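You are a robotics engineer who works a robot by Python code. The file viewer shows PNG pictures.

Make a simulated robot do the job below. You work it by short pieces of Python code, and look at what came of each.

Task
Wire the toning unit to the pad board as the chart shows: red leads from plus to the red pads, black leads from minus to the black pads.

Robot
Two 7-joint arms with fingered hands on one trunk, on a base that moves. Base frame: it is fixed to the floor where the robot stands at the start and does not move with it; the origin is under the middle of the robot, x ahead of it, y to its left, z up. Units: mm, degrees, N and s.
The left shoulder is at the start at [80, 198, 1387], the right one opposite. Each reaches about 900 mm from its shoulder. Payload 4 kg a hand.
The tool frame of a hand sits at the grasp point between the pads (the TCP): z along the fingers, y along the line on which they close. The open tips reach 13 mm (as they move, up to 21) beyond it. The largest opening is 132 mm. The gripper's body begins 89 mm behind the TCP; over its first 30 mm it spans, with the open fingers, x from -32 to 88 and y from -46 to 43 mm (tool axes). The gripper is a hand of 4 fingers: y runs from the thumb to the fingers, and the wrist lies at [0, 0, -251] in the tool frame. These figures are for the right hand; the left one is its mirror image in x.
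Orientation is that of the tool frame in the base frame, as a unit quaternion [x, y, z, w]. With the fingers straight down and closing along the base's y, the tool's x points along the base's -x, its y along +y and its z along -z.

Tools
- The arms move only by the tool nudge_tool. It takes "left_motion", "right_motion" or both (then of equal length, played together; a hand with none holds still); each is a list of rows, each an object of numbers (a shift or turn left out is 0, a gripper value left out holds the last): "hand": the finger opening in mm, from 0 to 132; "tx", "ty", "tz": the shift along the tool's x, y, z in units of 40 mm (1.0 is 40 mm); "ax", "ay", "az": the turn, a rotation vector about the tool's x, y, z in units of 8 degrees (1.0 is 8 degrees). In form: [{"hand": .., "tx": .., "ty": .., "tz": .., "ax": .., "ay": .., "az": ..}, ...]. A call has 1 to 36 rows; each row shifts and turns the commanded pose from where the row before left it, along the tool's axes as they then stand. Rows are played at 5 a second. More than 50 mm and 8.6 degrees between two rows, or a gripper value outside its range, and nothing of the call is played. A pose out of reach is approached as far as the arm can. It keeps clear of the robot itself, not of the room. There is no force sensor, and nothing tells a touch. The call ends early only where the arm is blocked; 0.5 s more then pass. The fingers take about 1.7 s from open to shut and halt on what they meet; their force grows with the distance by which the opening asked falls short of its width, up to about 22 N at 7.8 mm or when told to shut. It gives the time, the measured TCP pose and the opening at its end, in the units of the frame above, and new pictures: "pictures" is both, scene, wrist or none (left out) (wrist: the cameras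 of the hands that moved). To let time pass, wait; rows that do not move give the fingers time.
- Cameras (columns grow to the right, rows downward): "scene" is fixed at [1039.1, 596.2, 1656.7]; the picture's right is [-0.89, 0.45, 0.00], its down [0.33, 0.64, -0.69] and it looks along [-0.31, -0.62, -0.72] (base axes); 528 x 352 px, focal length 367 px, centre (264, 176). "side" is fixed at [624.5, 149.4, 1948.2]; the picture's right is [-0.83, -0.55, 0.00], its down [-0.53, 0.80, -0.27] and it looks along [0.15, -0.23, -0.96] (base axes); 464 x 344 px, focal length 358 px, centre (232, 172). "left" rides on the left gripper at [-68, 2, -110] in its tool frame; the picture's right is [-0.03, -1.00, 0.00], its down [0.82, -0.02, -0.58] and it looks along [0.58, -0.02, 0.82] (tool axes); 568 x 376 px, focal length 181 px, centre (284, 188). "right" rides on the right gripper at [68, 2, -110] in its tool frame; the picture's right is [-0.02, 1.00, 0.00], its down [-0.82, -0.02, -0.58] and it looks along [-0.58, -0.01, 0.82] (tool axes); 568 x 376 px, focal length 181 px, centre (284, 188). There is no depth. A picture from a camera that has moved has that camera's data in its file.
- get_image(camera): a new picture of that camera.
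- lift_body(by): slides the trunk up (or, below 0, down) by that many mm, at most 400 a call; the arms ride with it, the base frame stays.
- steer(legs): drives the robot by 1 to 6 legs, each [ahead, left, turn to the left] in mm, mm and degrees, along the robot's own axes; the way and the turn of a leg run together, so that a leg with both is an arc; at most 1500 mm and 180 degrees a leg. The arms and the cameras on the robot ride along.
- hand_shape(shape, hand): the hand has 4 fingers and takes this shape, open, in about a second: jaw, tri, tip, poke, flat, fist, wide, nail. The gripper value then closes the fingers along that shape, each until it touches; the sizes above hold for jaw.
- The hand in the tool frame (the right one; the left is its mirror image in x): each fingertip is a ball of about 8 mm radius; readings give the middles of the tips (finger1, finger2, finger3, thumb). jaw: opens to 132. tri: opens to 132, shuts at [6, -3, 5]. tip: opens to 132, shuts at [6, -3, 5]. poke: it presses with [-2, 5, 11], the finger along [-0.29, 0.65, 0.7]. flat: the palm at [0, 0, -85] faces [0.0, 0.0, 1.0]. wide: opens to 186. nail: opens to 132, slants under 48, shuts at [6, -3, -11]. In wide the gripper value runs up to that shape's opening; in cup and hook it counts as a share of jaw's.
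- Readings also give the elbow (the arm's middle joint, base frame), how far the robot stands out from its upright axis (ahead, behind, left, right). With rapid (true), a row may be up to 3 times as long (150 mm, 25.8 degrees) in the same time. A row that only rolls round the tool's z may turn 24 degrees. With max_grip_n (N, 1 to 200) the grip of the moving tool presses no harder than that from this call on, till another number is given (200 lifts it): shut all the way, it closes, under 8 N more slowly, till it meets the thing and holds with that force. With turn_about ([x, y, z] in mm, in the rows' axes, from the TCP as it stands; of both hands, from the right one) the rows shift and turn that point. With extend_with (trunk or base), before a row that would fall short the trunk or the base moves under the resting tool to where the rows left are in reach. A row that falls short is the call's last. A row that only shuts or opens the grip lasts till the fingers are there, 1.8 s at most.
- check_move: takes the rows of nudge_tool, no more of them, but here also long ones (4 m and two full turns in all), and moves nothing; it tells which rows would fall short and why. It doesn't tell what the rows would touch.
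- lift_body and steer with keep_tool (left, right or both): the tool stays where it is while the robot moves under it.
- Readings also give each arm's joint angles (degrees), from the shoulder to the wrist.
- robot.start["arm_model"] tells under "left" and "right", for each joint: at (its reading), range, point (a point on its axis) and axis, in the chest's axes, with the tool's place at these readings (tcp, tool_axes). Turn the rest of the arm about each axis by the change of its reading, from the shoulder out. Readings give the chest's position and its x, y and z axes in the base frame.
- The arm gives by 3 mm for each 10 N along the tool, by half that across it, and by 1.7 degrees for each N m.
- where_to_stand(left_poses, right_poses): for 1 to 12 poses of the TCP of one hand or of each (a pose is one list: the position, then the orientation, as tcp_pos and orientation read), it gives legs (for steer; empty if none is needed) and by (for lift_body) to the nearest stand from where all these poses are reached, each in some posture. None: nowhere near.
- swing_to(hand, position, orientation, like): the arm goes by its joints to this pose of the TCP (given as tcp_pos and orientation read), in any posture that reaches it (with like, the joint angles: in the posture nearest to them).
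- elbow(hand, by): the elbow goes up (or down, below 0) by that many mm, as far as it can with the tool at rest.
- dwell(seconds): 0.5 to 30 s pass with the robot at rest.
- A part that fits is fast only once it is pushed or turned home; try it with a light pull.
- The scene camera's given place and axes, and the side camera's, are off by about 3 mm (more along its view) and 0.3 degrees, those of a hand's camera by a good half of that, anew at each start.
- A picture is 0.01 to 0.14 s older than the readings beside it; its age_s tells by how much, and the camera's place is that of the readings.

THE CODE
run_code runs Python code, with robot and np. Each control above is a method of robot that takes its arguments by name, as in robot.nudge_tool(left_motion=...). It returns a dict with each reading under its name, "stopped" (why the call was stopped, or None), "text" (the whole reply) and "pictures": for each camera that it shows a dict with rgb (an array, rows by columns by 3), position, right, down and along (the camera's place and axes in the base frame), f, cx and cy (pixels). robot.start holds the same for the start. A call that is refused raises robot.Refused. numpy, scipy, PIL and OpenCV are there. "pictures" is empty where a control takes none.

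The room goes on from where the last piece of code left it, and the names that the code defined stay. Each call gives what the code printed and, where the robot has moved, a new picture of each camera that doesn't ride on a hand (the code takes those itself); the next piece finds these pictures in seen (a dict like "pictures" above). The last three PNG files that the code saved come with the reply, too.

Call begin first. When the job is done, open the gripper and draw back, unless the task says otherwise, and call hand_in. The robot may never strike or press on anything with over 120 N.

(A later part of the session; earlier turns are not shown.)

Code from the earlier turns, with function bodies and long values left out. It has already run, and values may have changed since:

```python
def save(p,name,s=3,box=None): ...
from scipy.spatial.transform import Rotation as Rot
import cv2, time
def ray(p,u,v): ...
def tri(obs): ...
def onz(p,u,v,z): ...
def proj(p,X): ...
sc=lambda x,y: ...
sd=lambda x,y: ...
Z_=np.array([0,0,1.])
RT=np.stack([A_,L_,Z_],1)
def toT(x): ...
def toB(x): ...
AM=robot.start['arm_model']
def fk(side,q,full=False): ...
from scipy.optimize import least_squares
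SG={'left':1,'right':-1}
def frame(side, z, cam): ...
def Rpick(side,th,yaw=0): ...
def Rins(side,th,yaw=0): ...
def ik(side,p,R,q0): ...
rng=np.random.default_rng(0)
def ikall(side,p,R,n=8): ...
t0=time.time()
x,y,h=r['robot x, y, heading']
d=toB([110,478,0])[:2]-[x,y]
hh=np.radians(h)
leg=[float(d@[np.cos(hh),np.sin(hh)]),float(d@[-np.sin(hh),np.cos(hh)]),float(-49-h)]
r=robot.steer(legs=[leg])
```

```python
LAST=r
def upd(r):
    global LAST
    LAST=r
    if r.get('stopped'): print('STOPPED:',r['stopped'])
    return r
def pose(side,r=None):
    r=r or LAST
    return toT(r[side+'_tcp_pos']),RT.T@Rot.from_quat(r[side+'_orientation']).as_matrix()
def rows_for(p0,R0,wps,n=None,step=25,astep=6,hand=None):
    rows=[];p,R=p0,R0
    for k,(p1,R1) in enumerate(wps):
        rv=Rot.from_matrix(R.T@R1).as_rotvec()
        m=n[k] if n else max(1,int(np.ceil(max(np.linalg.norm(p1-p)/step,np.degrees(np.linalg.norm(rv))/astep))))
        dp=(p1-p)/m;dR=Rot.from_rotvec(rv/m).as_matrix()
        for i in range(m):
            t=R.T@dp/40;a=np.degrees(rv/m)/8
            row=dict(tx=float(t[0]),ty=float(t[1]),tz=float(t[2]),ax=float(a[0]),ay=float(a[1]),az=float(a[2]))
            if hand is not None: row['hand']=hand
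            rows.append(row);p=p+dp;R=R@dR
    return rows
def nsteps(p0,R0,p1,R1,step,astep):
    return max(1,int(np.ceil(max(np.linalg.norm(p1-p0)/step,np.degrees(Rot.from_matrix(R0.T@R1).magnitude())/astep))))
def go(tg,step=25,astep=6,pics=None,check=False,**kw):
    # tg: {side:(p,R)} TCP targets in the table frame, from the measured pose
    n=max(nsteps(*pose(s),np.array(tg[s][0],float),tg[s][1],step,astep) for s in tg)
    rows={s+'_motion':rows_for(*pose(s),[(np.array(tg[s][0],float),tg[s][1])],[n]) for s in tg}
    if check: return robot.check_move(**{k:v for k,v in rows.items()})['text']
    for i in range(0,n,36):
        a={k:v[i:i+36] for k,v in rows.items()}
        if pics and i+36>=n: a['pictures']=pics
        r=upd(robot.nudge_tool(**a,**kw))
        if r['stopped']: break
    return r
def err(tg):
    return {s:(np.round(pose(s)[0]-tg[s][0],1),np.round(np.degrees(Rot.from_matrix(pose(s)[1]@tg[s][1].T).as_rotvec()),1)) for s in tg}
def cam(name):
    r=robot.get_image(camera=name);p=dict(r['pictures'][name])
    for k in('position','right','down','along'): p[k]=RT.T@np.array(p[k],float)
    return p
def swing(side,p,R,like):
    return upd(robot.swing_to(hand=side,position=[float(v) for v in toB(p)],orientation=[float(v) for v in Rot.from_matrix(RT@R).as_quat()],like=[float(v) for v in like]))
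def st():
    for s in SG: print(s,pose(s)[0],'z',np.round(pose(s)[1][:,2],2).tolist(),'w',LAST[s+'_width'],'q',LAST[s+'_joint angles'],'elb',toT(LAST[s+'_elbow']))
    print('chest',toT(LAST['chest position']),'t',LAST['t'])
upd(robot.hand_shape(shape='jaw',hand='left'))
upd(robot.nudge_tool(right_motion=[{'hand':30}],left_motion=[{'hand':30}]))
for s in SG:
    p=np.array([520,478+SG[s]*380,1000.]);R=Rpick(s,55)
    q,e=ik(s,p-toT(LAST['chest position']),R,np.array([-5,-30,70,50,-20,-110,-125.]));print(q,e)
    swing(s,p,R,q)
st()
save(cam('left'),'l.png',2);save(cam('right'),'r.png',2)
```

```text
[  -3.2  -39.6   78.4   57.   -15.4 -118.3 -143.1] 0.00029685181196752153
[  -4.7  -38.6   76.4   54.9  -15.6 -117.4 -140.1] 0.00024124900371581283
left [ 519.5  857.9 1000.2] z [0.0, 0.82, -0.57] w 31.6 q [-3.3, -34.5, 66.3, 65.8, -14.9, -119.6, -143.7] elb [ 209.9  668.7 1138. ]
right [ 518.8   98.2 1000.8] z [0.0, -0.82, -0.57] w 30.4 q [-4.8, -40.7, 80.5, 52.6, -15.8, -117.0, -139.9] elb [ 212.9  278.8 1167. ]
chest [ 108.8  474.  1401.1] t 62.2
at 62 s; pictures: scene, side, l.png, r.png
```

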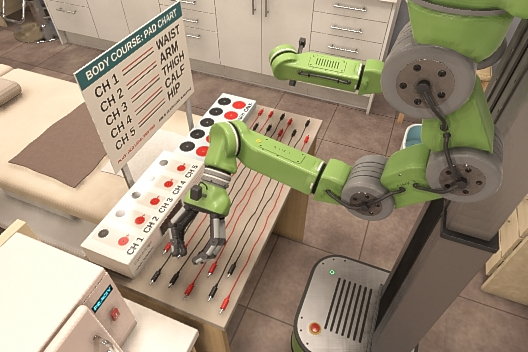

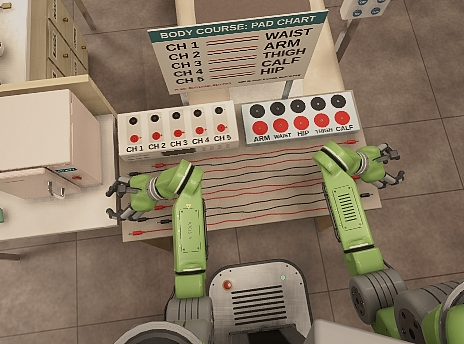

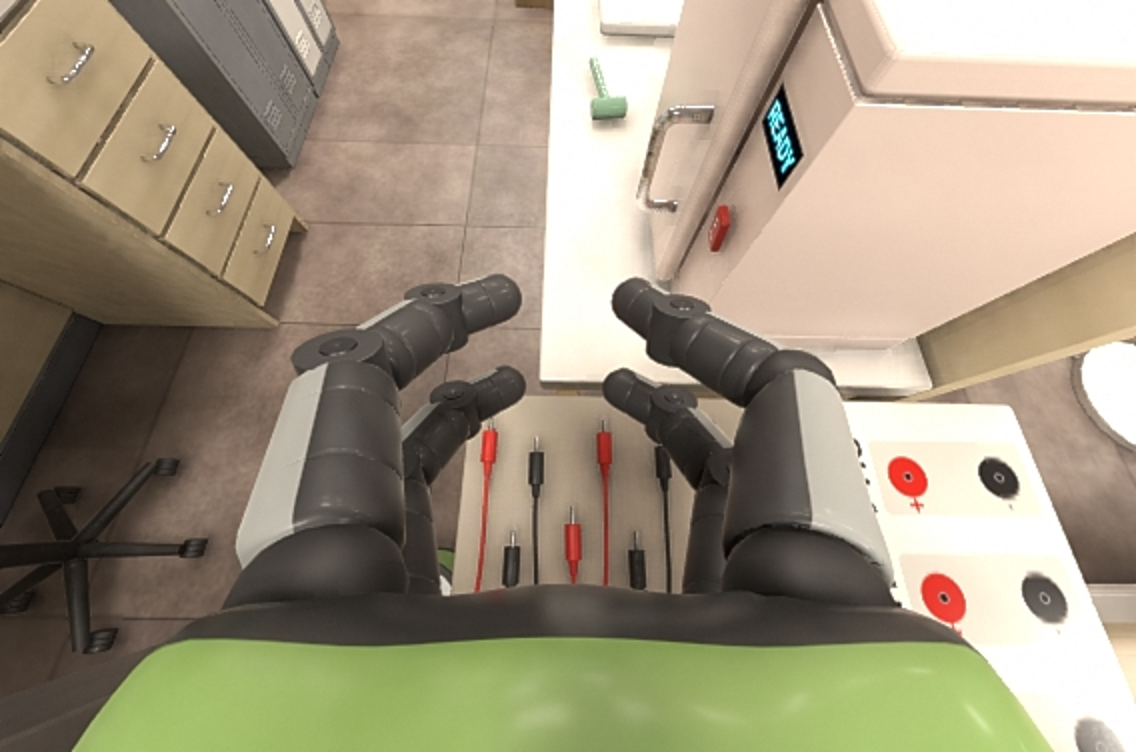

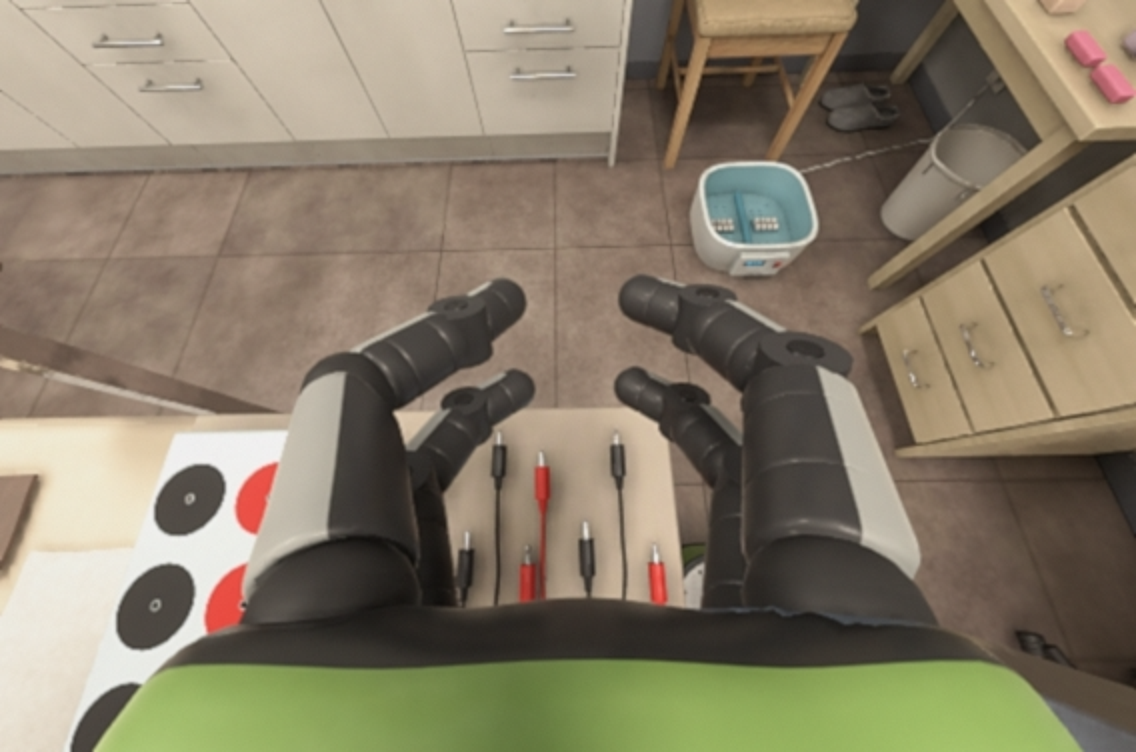

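```python
GP={s:np.array([SG[s]*18,0,5.]) for s in SG}   # grip point: the pair far from the camera
def at(s,g,R): return (np.array(g,float)-R@GP[s],R)
def gp(s,r=None):
    p,R=pose(s,r);return p+R@GP[s]
upd(robot.lift_body(by=-90))
upd(robot.nudge_tool(right_motion=[{'hand':60}],left_motion=[{'hand':60}]))
tg={'left':at('left',[505,810,850],Rpick('left',50)),'right':at('right',[505,140,850],Rpick('right',50))}
print(go(tg,check=True))
go(tg);print(err(tg));st()
V1={s:cam(s) for s in SG}
save(V1['left'],'l.png',5,(164,100,404,300));save(V1['right'],'r.png',5,(164,100,404,300))
```

```text
every row is in reach
left fingertips at the last pose, as now bent (base frame): [[935.0, 194.0, 877.0], [919.0, 178.0, 850.0], [968.0, 122.0, 850.0], [985.0, 138.0, 877.0]]
right fingertips at the last pose, as now bent (base frame): [[393.0, -274.0, 879.0], [412.0, -260.0, 851.0], [460.0, -316.0, 851.0], [443.0, -332.0, 879.0]]
{'left': (array([-0.6,  0.4, -1.6]), array([0.1, 0.1, 0.3])), 'right': (array([-2.2, -0.9,  2.8]), array([-0.1,  0.3,  0.1]))}
left [504.4 818.2 865.4] z [-0.0, 0.77, -0.64] w 59.5 q [-8.1, -35.8, 64.8, 63.8, -8.2, -121.7, -134.9] elb [ 203.   669.4 1046.7]
right [502.8 131.3 869.8] z [-0.0, -0.77, -0.64] w 59.2 q [-8.8, -42.3, 78.7, 52.0, -9.9, -117.8, -133.6] elb [ 204.6  280.3 1076. ]
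chest [ 107.   474.1 1313.6] t 65.7
at 66 s; pictures: scene, side, l.png, r.png
```

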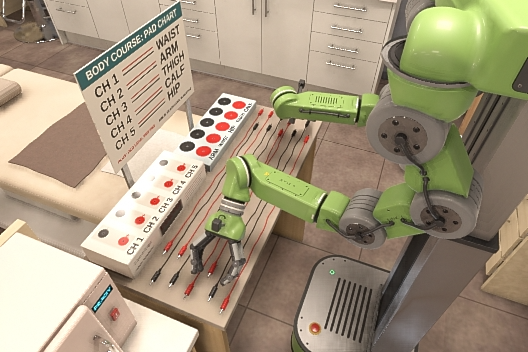

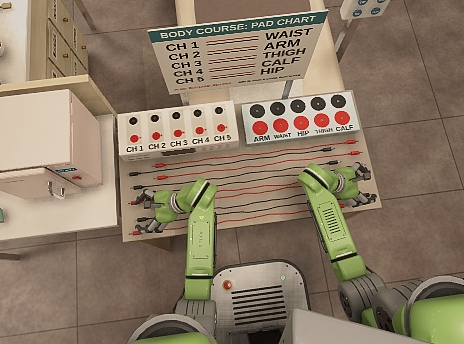

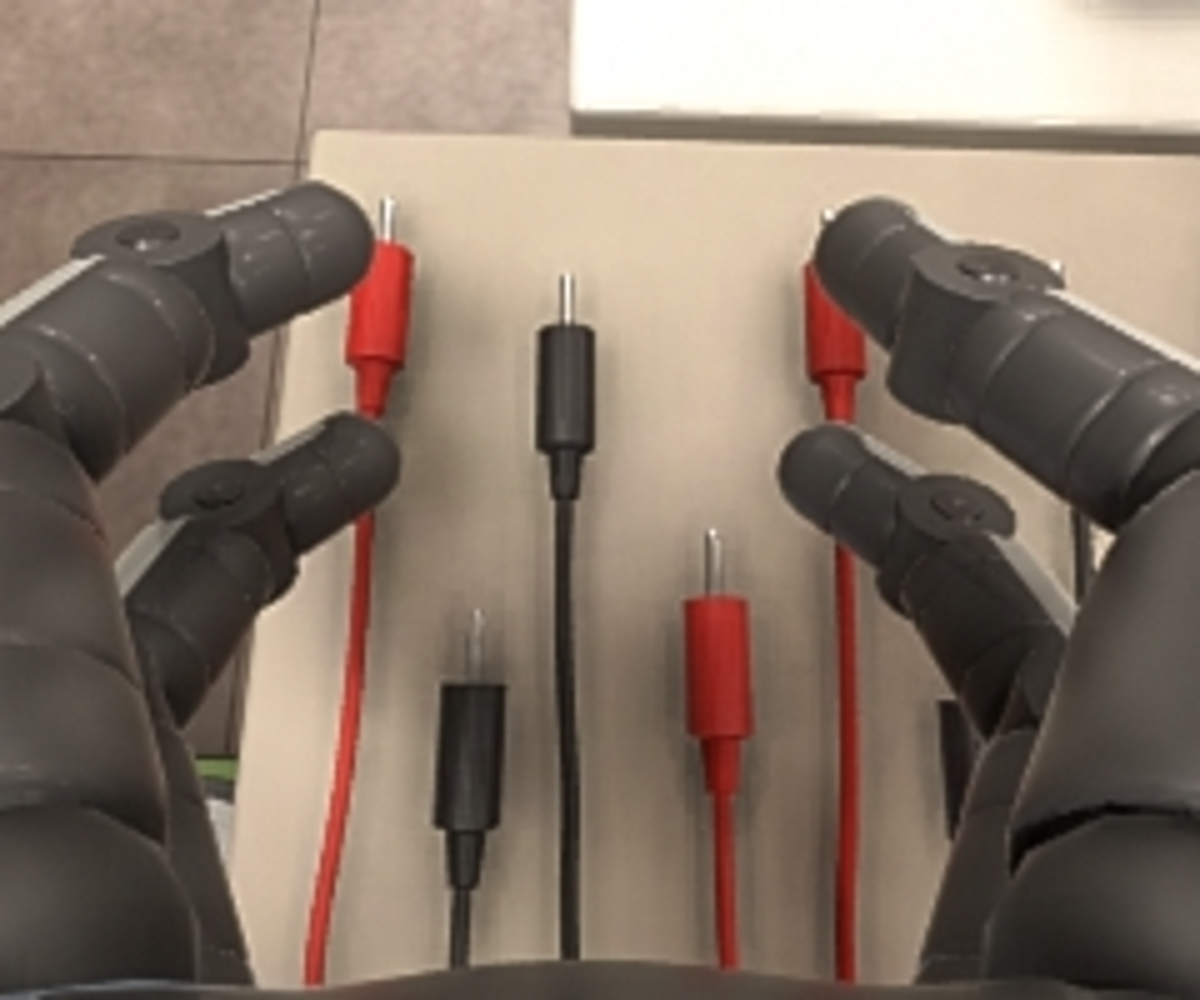

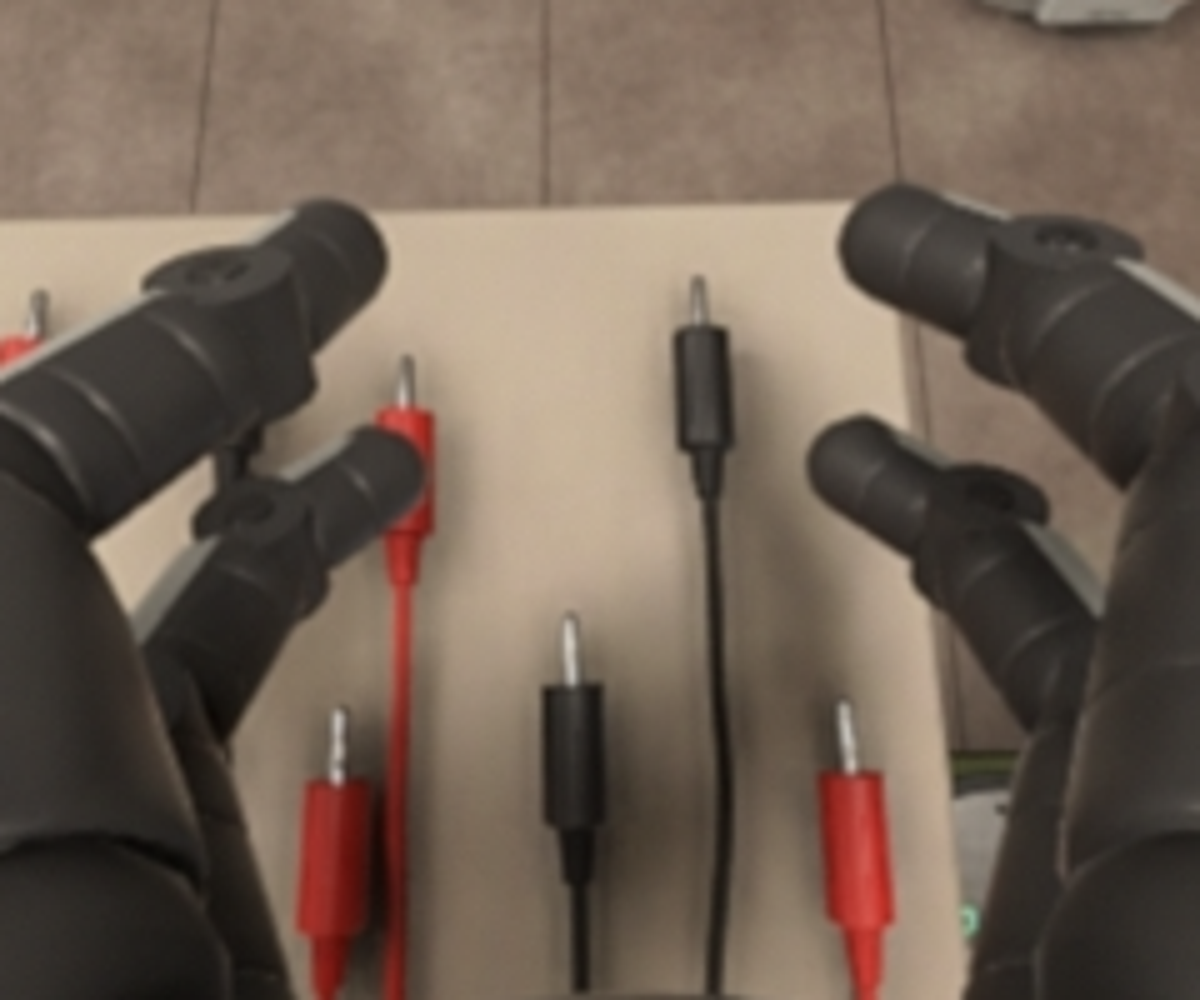

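```python
go(tg);print(err(tg))
VIEWS=[]
def snap(s,tag=''):
    p=cam(s);p['side']=s;p['tag']=tag;p['tcp'],p['R']=pose(s);VIEWS.append(p);return p
for s in SG: snap(s,'plugs')
tg={'left':at('left',[560,810,860],Rpick('left',50)),'right':at('right',[560,140,860],Rpick('right',50))}
go(tg);print(err(tg))
for s in SG: snap(s,'plugs')
tg={'left':at('left',[560,790,980],Rpick('left',50)),'right':at('right',[560,170,980],Rpick('right',50))}
go(tg);print(err(tg))
tg={'left':at('left',[740,756,950],Rins('left',60)),'right':at('right',[740,277,910],Rins('right',60))}
print(go(tg,check=True))
go(tg);print(err(tg));st()
for s in SG: save(snap(s,'sock'),s[0]+'.png',2)
```

```text
{'left': (array([0.1, 0.6, 0.8]), array([ 0.2, -0.2, -0.3])), 'right': (array([ 0.9, -0.1, -0.9]), array([ 0.1, -0.1, -0.2]))}
{'left': (array([0.5, 0.5, 0.2]), array([-0.2,  0.1,  0.4])), 'right': (array([ 1.1,  1.2, -0.4]), array([ 0.1, -0.1, -0.1]))}
{'left': (array([ 0. , -1.7,  0.4]), array([-0. ,  0.1, -0.2])), 'right': (array([-0.3, -0.6,  0.3]), array([ 0.2, -0.2, -0. ]))}
every row is in reach
left fingertips at the last pose, as now bent (base frame): [[1008.0, -64.0, 932.0], [1028.0, -87.0, 950.0], [1085.0, -37.0, 951.0], [1064.0, -15.0, 932.0]]
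right fingertips at the last pose, as now bent (base frame): [[702.0, -326.0, 890.0], [722.0, -349.0, 908.0], [665.0, -399.0, 908.0], [644.0, -376.0, 890.0]]
{'left': (array([0.2, 0.9, 0.2]), array([-0.1, -0.1, -0.1])), 'right': (array([-2.5, -0.3, -1.5]), array([-0.2,  0.2,  0.1]))}
left [722.1 756.9 945.5] z [0.5, -0.0, -0.86] w 59.7 q [12.0, -15.8, 74.2, 51.8, 35.5, -96.7, -72.1] elb [ 303.3  694.  1094.7]
right [719.4 276.7 903.8] z [0.5, -0.0, -0.87] w 59.5 q [-0.2, -20.7, 76.6, 47.1, 25.2, -87.0, -64.6] elb [ 286.9  277.2 1090.7]
chest [ 111.   475.  1311.5] t 73.5
at 73 s; pictures: scene, side, l.png, r.png
```

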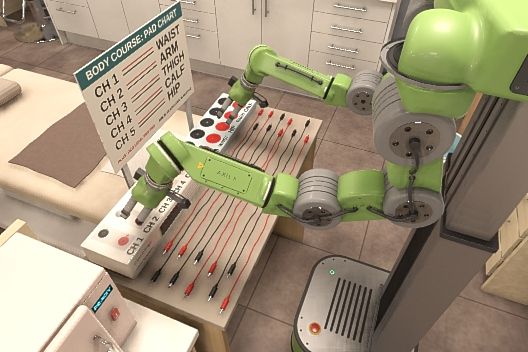

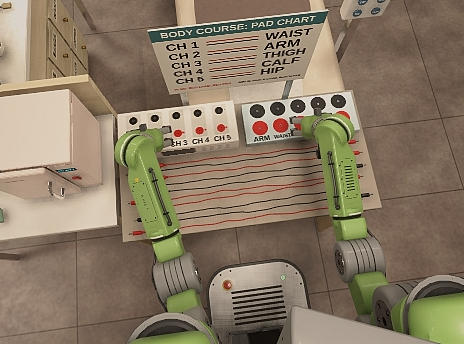

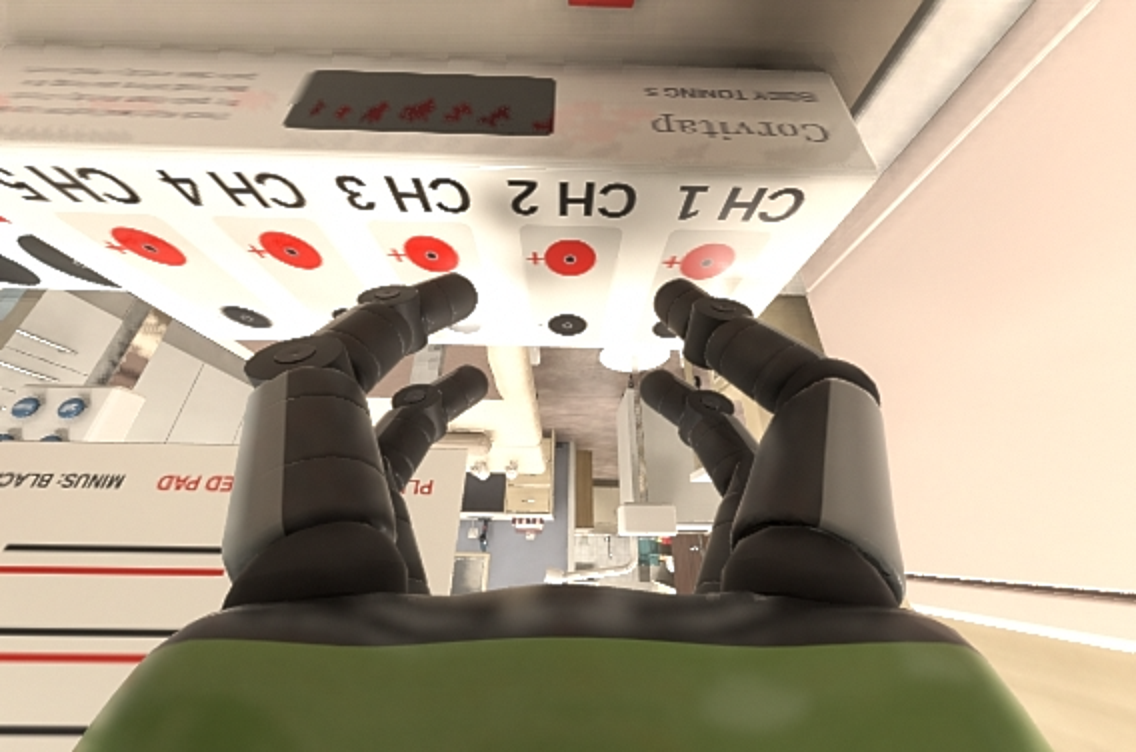

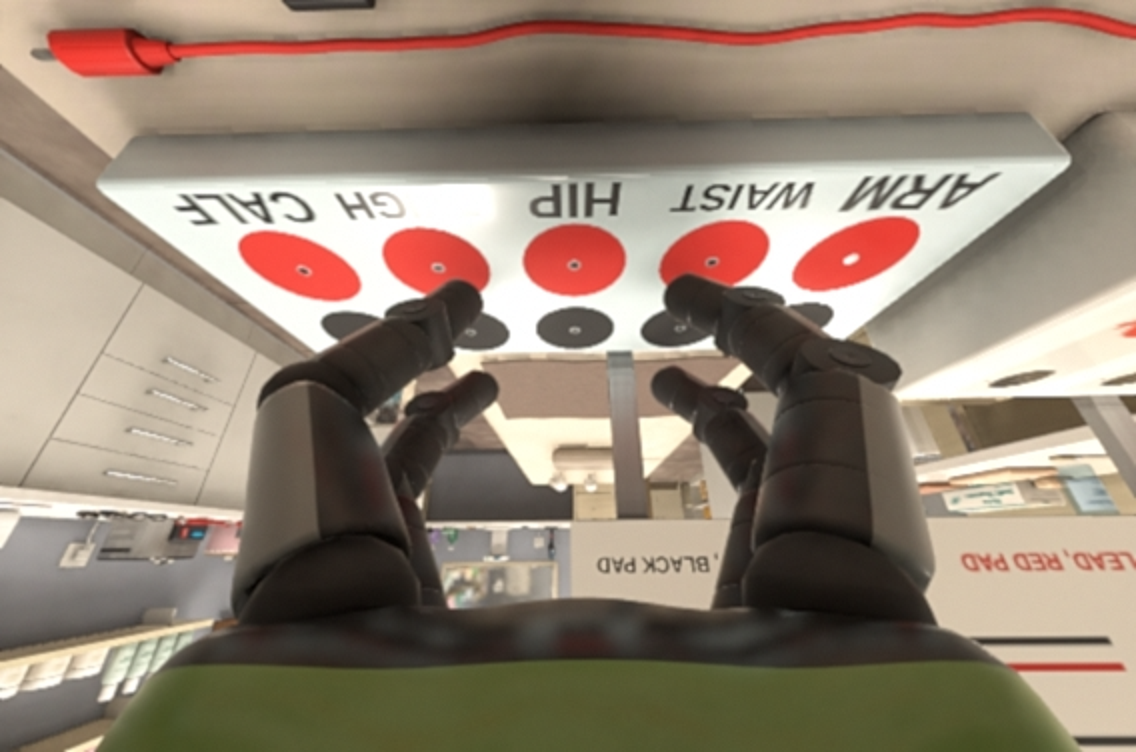

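```python
upd(robot.nudge_tool(right_motion=[{'hand':90}],left_motion=[{'hand':90}]))
plan=[(([765,686,945],Rins('left',60)),([765,207,905],Rins('right',60))),
(([765,616,945],Rins('left',60)),([765,347,930],Rins('right',60))),
(([765,790,945],Rins('left',70,20)),([765,380,930],Rins('right',70,20))),
(([760,650,960],Rins('left',45,-20)),([760,170,930],Rins('right',45,-20))),
(([750,720,1000],Rins('left',80)),([750,300,980],Rins('right',80))),
(([680,790,980],Rpick('left',35)),([680,170,940],Rpick('right',35))),
(([740,840,935],Rpick('left',50)),([740,130,900],Rpick('right',50))),
(([680,800,960],Rpick('left',50)),([680,160,930],Rpick('right',50)))]
ims=[]
for (a,b) in plan:
    tg={'left':at('left',*a),'right':at('right',*b)}
    c=go(tg,check=True).split('\n')[0]
    if 'every row' not in c: print('skip',c);continue
    r=go(tg)
    if r['stopped']: break
    upd(robot.dwell(seconds=0.5))
    print(err(tg))
    ims.append(np.hstack([snap(s,'sock')['rgb'] for s in SG]))
save(np.vstack(ims[:4]),'a.png',1);save(np.vstack(ims[4:]),'b.png',1);st()
```

```text
{'left': (array([ 0.3,  0.2, -1. ]), array([0.1, 0.2, 0.4])), 'right': (array([ 2.6,  0.2, -0.4]), array([ 0.1, -0. , -0.3]))}
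{'left': (array([ 0.6, -0.8,  1.2]), array([ 0.2, -0.4, -0. ])), 'right': (array([-2.4,  1.4, -1.2]), array([-0.2,  0.1,  0. ]))}
{'left': (array([ 2. ,  0.2, -0.4]), array([-0.2,  0.2, -0.2])), 'right': (array([0.8, 0.3, 0.2]), array([0. , 0. , 0.1]))}
{'left': (array([-1.9, -0.4, -0.6]), array([ 0. , -0. ,  0.2])), 'right': (array([ 0. , -0.8, -2.3]), array([ 0.1, -0.4,  0. ]))}
{'left': (array([-0.6,  1.4, -0.6]), array([-0.1, -0. , -0.1])), 'right': (array([ 2. ,  0.8, -0.9]), array([-0.2,  0.1, -0. ]))}
{'left': (array([ 0.8, -0.3,  0.3]), array([ 0. , -0.1,  0.1])), 'right': (array([-2.6,  0.8,  2.8]), array([-0.1,  0.2, -0. ]))}
{'left': (array([-0.9, -1.3,  0.3]), array([-0. ,  0. , -0.3])), 'right': (array([ 0.7, -1.6, -0.8]), array([-0.2, -0.1,  0. ]))}
{'left': (array([ 0.2, -0.2, -0.5]), array([-0. , -0. ,  0.1])), 'right': (array([-0.6, -0.8,  2.6]), array([0.3, 0. , 0.3]))}
left [680.2 807.5 976.5] z [-0.0, 0.77, -0.64] w 84.8 q [-6.5, 8.7, 53.4, 43.4, -3.3, -132.4, -139.2] elb [ 377.   650.9 1091.5]
right [679.4 151.4 949.6] z [0.0, -0.76, -0.65] w 88.2 q [-7.9, 6.8, 57.3, 35.6, -5.1, -127.4, -137.0] elb [ 371.5  302.6 1098.4]
chest [ 111.   474.1 1306.8] t 99.8
at 100 s; pictures: scene, side, a.png, b.png
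```

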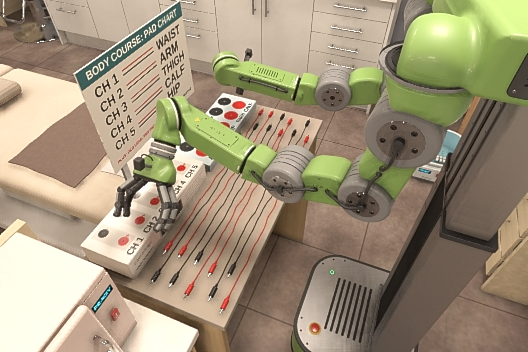

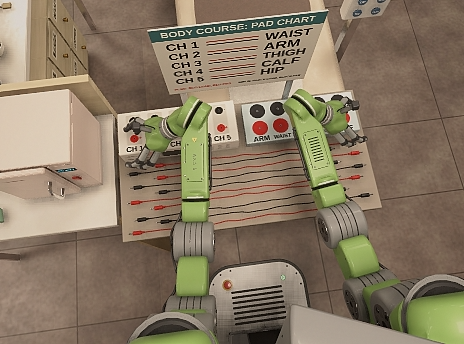

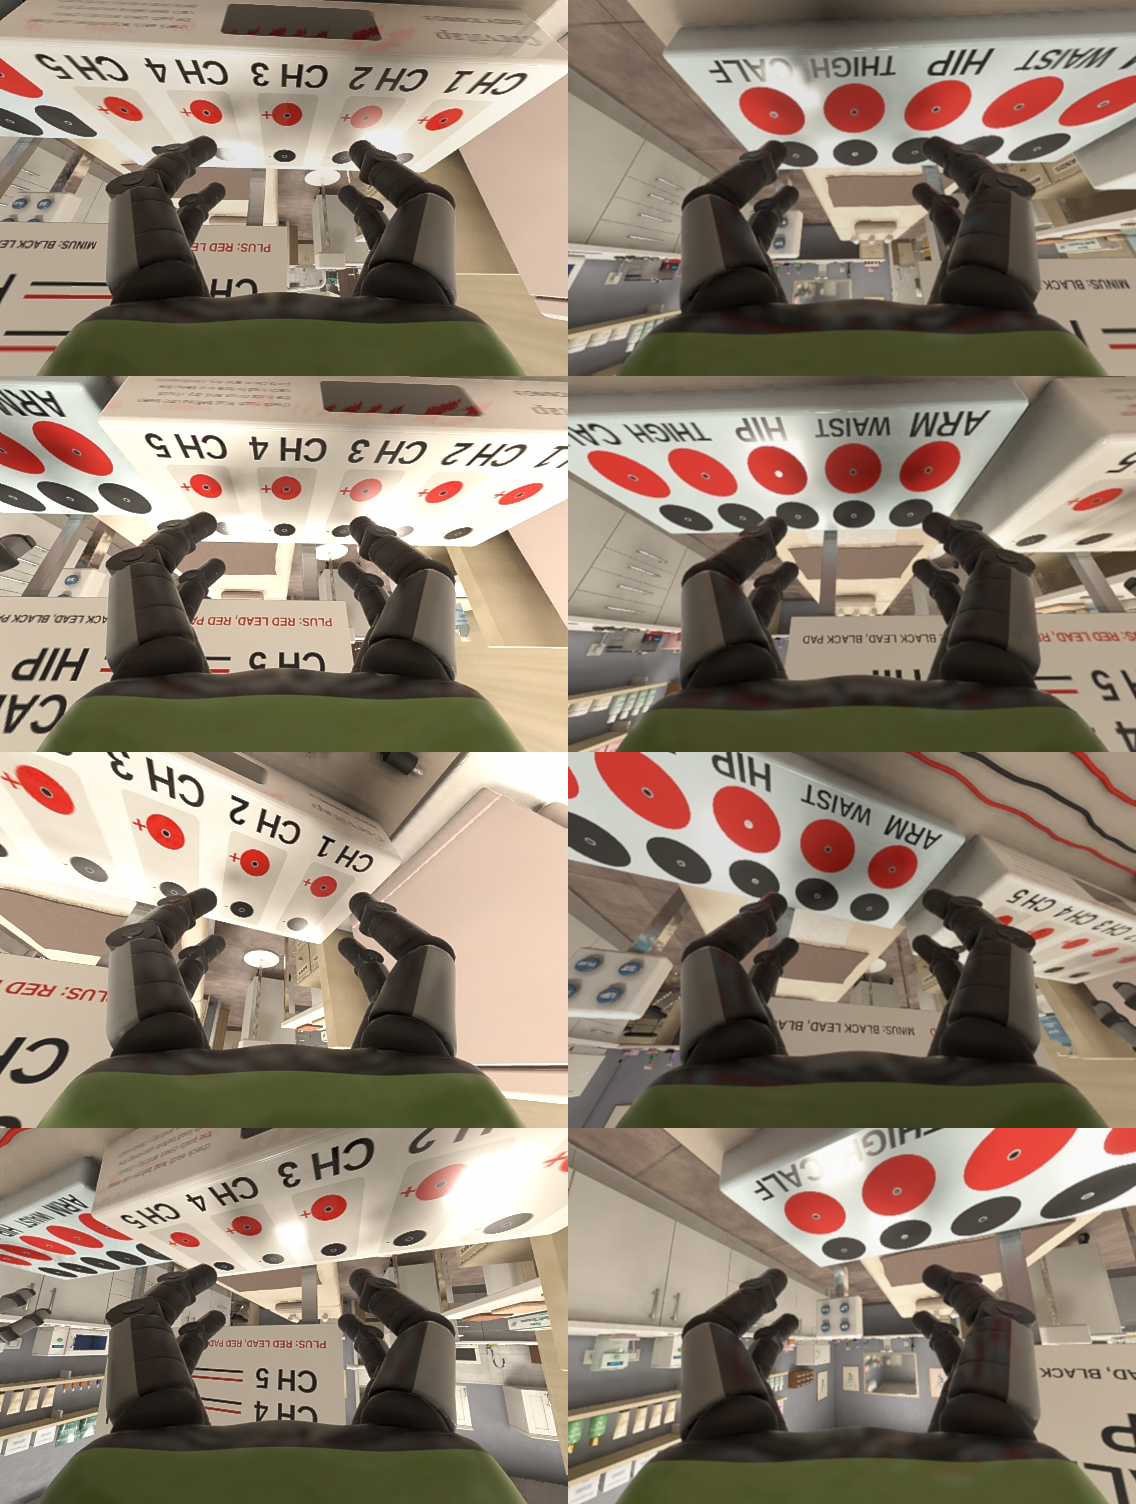

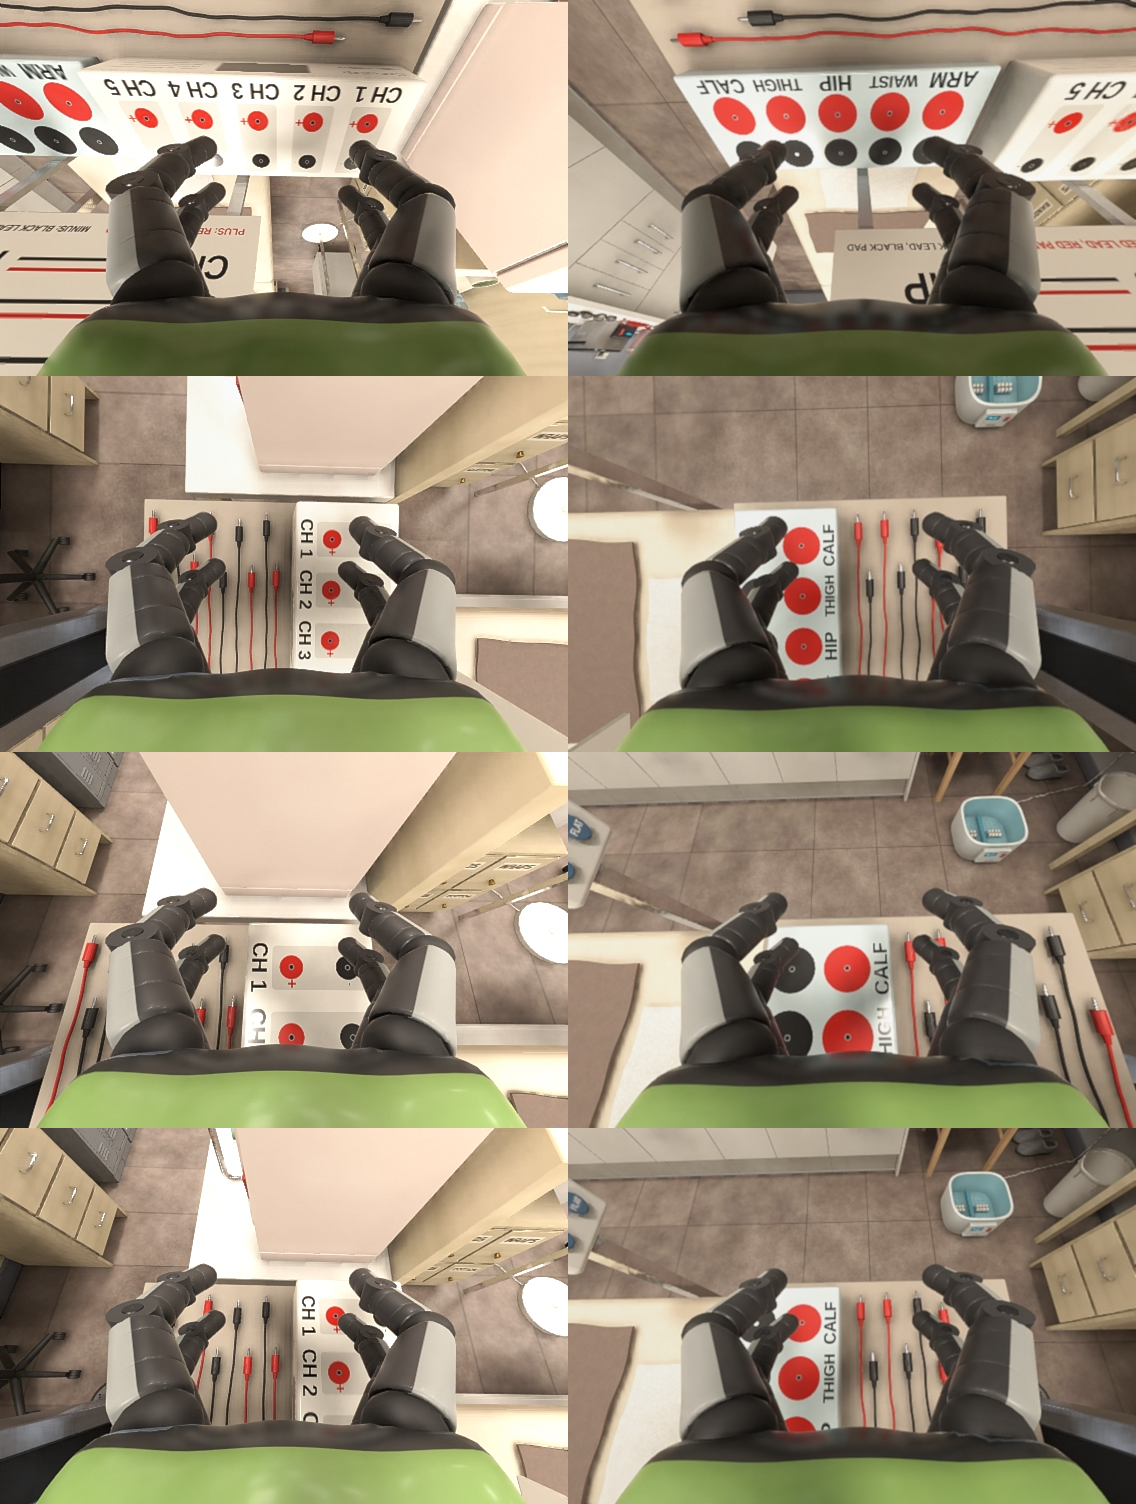

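```python
from scipy.ndimage import map_coordinates
def projN(p,X):
    d=np.array(X,float)-p['position'];z=d@p['along']
    return np.stack([p['cx']+p['f']*(d@p['right'])/z,p['cy']+p['f']*(d@p['down'])/z],-1)
def samp(p,uv):
    im=p['rgb'].astype(float)
    return np.stack([map_coordinates(im[...,c],[uv[...,1]-.5,uv[...,0]-.5],order=1,cval=np.nan) for c in range(3)],-1)
def rect(p,c,half=(40,40),res=0.25):
    a=np.arange(half[0],-half[0],-res);l=np.arange(half[1],-half[1],-res)
    X=np.stack(np.broadcast_arrays(c[0]+a[:,None],c[1]+l[None,:],c[2]),-1)
    return np.nan_to_num(samp(p,projN(p,X))).astype(np.uint8)
SOCK={}
for i in range(5):
    SOCK['U%dr'%(i+1)]=np.array([751,826-70*i,880.]);SOCK['U%dk'%(i+1)]=np.array([813,826-70*i,880.])
for i,n in enumerate(['ARM','WAIST','HIP','THIGH','CALF']):
    SOCK[n+'r']=np.array([751,416-70*i,838.]);SOCK[n+'k']=np.array([813,416-70*i,838.])
def disc(p,c,R,red,it=3,win=7):
    c=np.array(c,float);an=np.linspace(0,2*np.pi,48,endpoint=False);u=np.stack([np.cos(an),np.sin(an),0*an],1)
    if (c-p['position'])@p['along']<30: return None
    for k in range(it):
        rr=np.arange(R-win,R+win,0.2)
        S=samp(p,projN(p,c+u[:,None,:]*rr[None,:,None]))
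        g=S[...,1];pts=[]
        for j in range(len(an)):
            v=g[j]
            if np.isnan(v).any(): continue
            lo,hi=v[:5].mean(),v[-5:].mean()
            if hi-lo<50: continue
            m=(lo+hi)/2;ii=np.where((v[:-1]<m)&(v[1:]>=m))[0]
            if len(ii)!=1: continue
            i=ii[0];pts.append(c[:2]+u[j,:2]*(rr[i]+0.2*(m-v[i])/(v[i+1]-v[i])))
        if len(pts)<(20 if k<it-1 else 38): return None
        pts=np.array(pts)
        s=least_squares(lambda x:np.linalg.norm(pts-x[:2],axis=1)-x[2],[*c[:2],R],loss='soft_l1',f_scale=0.3)
        c[:2]=s.x[:2];win=max(4,win-2)
    return c,s.x[2],np.sqrt(np.mean(s.fun**2))
OBS=[]
for vi,p in enumerate(VIEWS):
    for k,c in SOCK.items():
        R=13 if k[0]=='U' else 25
        d=disc(p,c,R,k[-1]=='r')
        if d and d[2]<0.6:
            OBS.append((vi,k,projN(p,d[0])));print(vi,p['side'][0],k,d[0]-c,round(d[1],1),round(d[2],2))
```

```text
2 l U1r [-7.5  1.8  0. ] 12.5 0.12
3 r THIGHr [-6.2  3.1  0. ] 25.6 0.07
3 r CALFr [-6.2  4.5  0. ] 25.5 0.09
4 l U2r [-7.4  2.1  0. ] 12.3 0.13
4 l U2k [-9.8  2.   0. ] 12.3 0.25
5 r ARMr [-6.7  0.6  0. ] 25.0 0.17
5 r HIPr [-6.5  4.8  0. ] 25.2 0.12
5 r HIPk [-8.2  4.9  0. ] 24.8 0.15
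5 r THIGHr [-6.3  6.9  0. ] 25.2 0.17
6 l U1r [-5.2 -4.1  0. ] 12.4 0.16
6 l U3r [-5.4  1.5  0. ] 12.4 0.12
6 l U3k [-7.5  1.5  0. ] 12.3 0.25
6 l U4r [-5.5  4.3  0. ] 12.4 0.15
6 l U5r [-5.7  7.1  0. ] 12.4 0.16
7 r ARMk [-7.8 -2.9  0. ] 24.8 0.3
7 r WAISTr [-5.4 -0.3  0. ] 25.1 0.13
7 r HIPr [-5.3  2.2  0. ] 25.1 0.1
7 r THIGHr [-5.3  4.8  0. ] 25.1 0.07
7 r THIGHk [-7.6  4.9  0. ] 24.8 0.11
7 r CALFr [-5.2  7.4  0. ] 25.1 0.1
8 l U2r [-5.8 -4.5  0. ] 12.3 0.13
8 l U3r [-5.8 -1.2  0. ] 12.5 0.12
8 l U4r [-5.9  2.   0. ] 12.4 0.1
8 l U4k [-8.4  1.9  0. ] 12.2 0.18
8 l U5r [-5.9  5.1  0. ] 12.3 0.13
8 l ARMr [-3.9  7.2  0. ] 25.6 0.09
8 l ARMk [-5.4  6.9  0. ] 25.5 0.19
8 l WAISTk [-5.5  8.5  0. ] 25.5 0.17
9 r ARMr [-7.1  2.   0. ] 25.3 0.08
9 r WAISTr [-7.1  4.   0. ] 25.3 0.05
9 r WAISTk [-9.2  4.1  0. ] 25.0 0.13
9 r HIPr [-7.1  6.1  0. ] 25.2 0.08
10 l U1r [-1.6  0.1  0. ] 12.6 0.14
10 l U1k [-2.9 -0.2  0. ] 12.6 0.43
10 l U2r [-1.8  2.   0. ] 12.6 0.1
10 l U2k [-3.1  1.8  0. ] 12.6 0.15
10 l U3r [-1.9  3.7  0. ] 12.7 0.09
10 l U4r [-2.1  5.4  0. ] 12.7 0.09
10 l U4k [-3.3  5.   0. ] 12.8 0.11
11 r U3r [-5.7 -7.   0. ] 12.4 0.22
11 r ARMr [-4.8  2.2  0. ] 25.5 0.06
11 r ARMk [-6.   2.2  0. ] 25.3 0.11
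11 r WAISTr [-4.8  3.5  0. ] 25.5 0.06
11 r WAISTk [-5.9  3.5  0. ] 25.4 0.08
11 r HIPr [-4.9  4.9  0. ] 25.6 0.08
11 r HIPk [-5.9  4.8  0. ] 25.4 0.12
11 r THIGHk [-6.1  6.1  0. ] 25.5 0.13
12 l U3r [-8.4  2.3  0. ] 12.3 0.12
13 r HIPk [-8.   2.7  0. ] 25.0 0.17
13 r THIGHr [-5.7  5.2  0. ] 25.2 0.07
13 r THIGHk [-8.1  5.2  0. ] 24.9 0.28
13 r CALFr [-5.8  7.7  0. ] 25.1 0.06
14 l U1r [-2.5 -0.1  0. ] 12.6 0.15
14 l U2r [-2.5  1.3  0. ] 12.6 0.09
14 l U2k [-3.4  1.3  0. ] 12.5 0.19
14 l U3r [-2.4  2.7  0. ] 12.6 0.11
14 l U3k [-3.4  2.6  0. ] 12.6 0.24
14 l U4r [-2.5  4.   0. ] 12.6 0.13
14 l U5r [-2.5  5.4  0. ] 12.6 0.13
14 l ARMr [-1.7  5.6  0. ] 25.8 0.14
14 l ARMk [-2.4  5.4  0. ] 25.7 0.24
14 l WAISTk [-2.4  6.1  0. ] 25.7 0.19
15 r U4k [-5.6 -2.4  0. ] 12.3 0.16
15 r U5r [-4.1 -0.7  0. ] 12.3 0.19
15 r U5k [-5.5 -0.6  0. ] 12.3 0.15
15 r ARMr [-3.1  3.2  0. ] 25.5 0.1
15 r WAISTr [-3.1  4.3  0. ] 25.5 0.06
15 r WAISTk [-4.   4.3  0. ] 25.3 0.09
15 r HIPr [-3.   5.3  0. ] 25.5 0.08
15 r HIPk [-3.9  5.4  0. ] 25.3 0.08
15 r THIGHr [-2.9  6.4  0. ] 25.5 0.11
15 r THIGHk [-3.8  6.5  0. ] 25.1 0.22
15 r CALFr [-2.8  7.4  0. ] 25.5 0.11
16 l U1r [-5.   2.4  0. ] 12.5 0.12
16 l U2r [-4.9  4.   0. ] 12.5 0.12
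16 l U3r [-4.9  5.5  0. ] 12.6 0.14
17 r HIPr [-3.7  2.   0. ] 25.6 0.07
17 r THIGHr [-3.6  2.7  0. ] 25.5 0.24
17 r CALFr [-3.5  3.3  0. ] 25.6 0.17
18 l U1r [-1.6  3.6  0. ] 12.5 0.1
19 r CALFr [-3.8  3.8  0. ] 25.6 0.08
20 l U2r [-2.1  3.   0. ] 12.7 0.09
21 r THIGHr [-3.3  1.7  0. ] 25.6 0.07
21 r CALFr [-3.2  2.6  0. ] 25.6 0.46
at 100 s; pictures: none, as the robot has not moved
```

```python
np.set_printoptions(precision=2,suppress=True,linewidth=150)
def camR(p): return np.stack([p['right'],p['down'],p['along']],1)
MO={}
for s in SG:
    P=[(p['R'].T@(p['position']-p['tcp']),Rot.from_matrix(p['R'].T@camR(p))) for p in VIEWS if p['side']==s]
    T=np.array([a for a,b in P]);Rm=Rot.concatenate([b for a,b in P]);m=Rm.mean()
    print(s,T.mean(0),T.std(0),np.degrees((Rm*m.inv()).as_rotvec()).std(0))
    MO[s]=(T.mean(0),m.as_matrix())
keys=list(SOCK);vids=sorted({o[0] for o in OBS})
def socks(x):
    out={}
    for b,(o,names) in enumerate([(x[0:4],['U%d'%i for i in range(1,6)]),(x[4:8],['ARM','WAIST','HIP','THIGH','CALF'])]):
        Rz=Rot.from_euler('z',o[3],degrees=True).as_matrix()
        for i,n in enumerate(names):
            for j,c in enumerate('rk'): out[n+c]=o[:3]+Rz@np.array([j*x[9],-(i-2)*x[8],0])
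    return out
def mkcam(p,s,tcp,R,dm):
    q=dict(p);Rc=R@Rot.from_rotvec(np.radians(dm[3:])).as_matrix()@MO[s][1]
    q['position']=tcp+R@(MO[s][0]+dm[:3]);q['right'],q['down'],q['along']=Rc.T;return q
def tcp_from_cam(p,s):
    R=Rot.from_matrix(camR(p)).as_matrix()@MO[s][1].T;return p['position']-R@MO[s][0],R
def res(x,ret=False):
    S=socks(x);dm={'left':x[10:16],'right':x[16:22]};dv=x[22:].reshape(-1,6);C={}
    for k,vi in enumerate(vids):
        p=VIEWS[vi];t,R=tcp_from_cam(p,p['side'])
        C[vi]=mkcam(p,p['side'],t+dv[k,:3],Rot.from_rotvec(np.radians(dv[k,3:])).as_matrix()@R,dm[p['side']])
    e=np.array([projN(C[vi],S[k])-uv for vi,k,uv in OBS])
    if ret: return e
    return np.r_[e.ravel()/0.1,(dv/[.6,.6,.6,.12,.12,.12]).ravel(),x[10:22]/np.tile([2,2,2,.25,.25,.25],2)]
x0=np.r_[748,690,884,0,748,280,842,0,70,62,np.zeros(12+6*len(vids))]
s_=least_squares(res,x0,loss='soft_l1',f_scale=2);x=s_.x
print(x[:10],'\n',x[10:16],'\n',x[16:22]);print(res(x,True).std(0));print(x[22:].reshape(-1,6))
cov=np.linalg.inv(s_.jac.T@s_.jac);print(np.sqrt(np.diag(cov))[:22])
```

```text
left [ -68.87    1.3  -109.35] [0.93 0.91 0.63] [0.07 0.08 0.09]
right [  68.91    1.98 -109.08] [0.91 0.39 0.67] [0.08 0.06 0.07]
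[750.71 689.36 874.76  -0.06 750.3  279.01 833.66  -0.05  70.03  62.06] 
 [ 0.8  -1.07  0.19  0.1  -0.16 -0.01] 
 [-0.91 -1.57  1.03  0.02 -0.04  0.09]
[0.03 0.03]
[[-0.29  0.09 -0.42 -0.    0.05  0.01]
 [-0.26 -0.49  0.13 -0.04 -0.01 -0.03]
 [ 0.54 -0.23  0.58 -0.01 -0.03  0.  ]
 [-0.01 -0.12 -0.08 -0.01  0.02 -0.06]
 [ 0.02  0.29 -0.18 -0.05  0.02  0.01]
 [-1.18 -0.07  0.66 -0.05 -0.02 -0.04]
 [-0.25 -0.18  0.53 -0.01  0.02 -0.02]
 [ 1.35  0.63  0.48 -0.02 -0.1   0.03]
 [-0.92 -0.33 -1.13  0.08  0.03  0.1 ]
 [ 0.58  0.47 -0.51 -0.03  0.02  0.08]
 [ 0.32  0.33  0.36  0.03 -0.02 -0.01]
 [-0.27  0.18 -0.29 -0.03 -0.    0.01]
 [-0.03 -0.05 -0.4  -0.06  0.05 -0.05]
 [-0.43 -0.43  0.2   0.06  0.04 -0.01]
 [ 1.45  0.14  0.76 -0.01 -0.12 -0.  ]
 [ 0.19 -0.22 -0.53 -0.05  0.01 -0.04]
 [-0.13 -0.75 -0.08 -0.03  0.01 -0.01]
 [ 0.92 -0.41  0.08 -0.02 -0.04 -0.01]
 [-0.7   0.36 -0.21  0.03  0.05 -0.  ]
 [-0.29  0.9  -0.04  0.08  0.02 -0.01]]
[0.45 0.36 0.64 0.05 0.46 0.39 0.69 0.04 0.09 0.1  0.36 0.48 0.59 0.06 0.08 0.06 0.34 0.48 0.62 0.06 0.07 0.06]
at 100 s; pictures: none, as the robot has not moved
```

```python
XB=x.copy();SOCK=socks(XB);DM={'left':XB[10:16],'right':XB[16:22]}
def fixcam(p):
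    t,R=tcp_from_cam(p,p['side']);q=mkcam(p,p['side'],t,R,DM[p['side']]);q['tcpc'],q['Rc']=t,R;return q
CV=[fixcam(p) for p in VIEWS]
for k,vi in enumerate(vids):
    p=VIEWS[vi];t,R=tcp_from_cam(p,p['side']);dv=XB[22:].reshape(-1,6)[k]
    CV[vi]=mkcam(p,p['side'],t+dv[:3],Rot.from_rotvec(np.radians(dv[3:])).as_matrix()@R,DM[p['side']])
def grid(im,c,half,res,step=10):
    im=im.copy()
    for a in np.arange(np.ceil((c[0]-half[0])/step)*step,c[0]+half[0],step):
        y=int(round((c[0]+half[0]-a)/res));cv2.line(im,(0,y),(12,y),(0,0,255),1);cv2.putText(im,'%d'%a,(13,y+4),0,0.4,(0,0,255),1)
    for l in np.arange(np.ceil((c[1]-half[1])/step)*step,c[1]+half[1],step):
        y=int(round((c[1]+half[1]-l)/res));cv2.line(im,(y,0),(y,12),(0,0,255),1);cv2.putText(im,'%d'%l,(y-12,24),0,0.4,(0,0,255),1)
    return im
def show(p,c,half=(40,40),res=0.25): return grid(rect(p,c,half,res),c,half,res)
c=[660,770,800];h=(30,45)
a=np.vstack([np.hstack([show(CV[i],c,h,.2) for i in (14,16,20)]),np.hstack([show(CV[i],[660,115,800],h,.2) for i in (5,15,21)]),np.hstack([show(CV[i],[510,820,800],h,.2) for i in (0,2)]+[show(CV[1],[510,190,800],h,.2)])])
save(a,'a.png',1)
```

```text
at 100 s; pictures: a.png
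```

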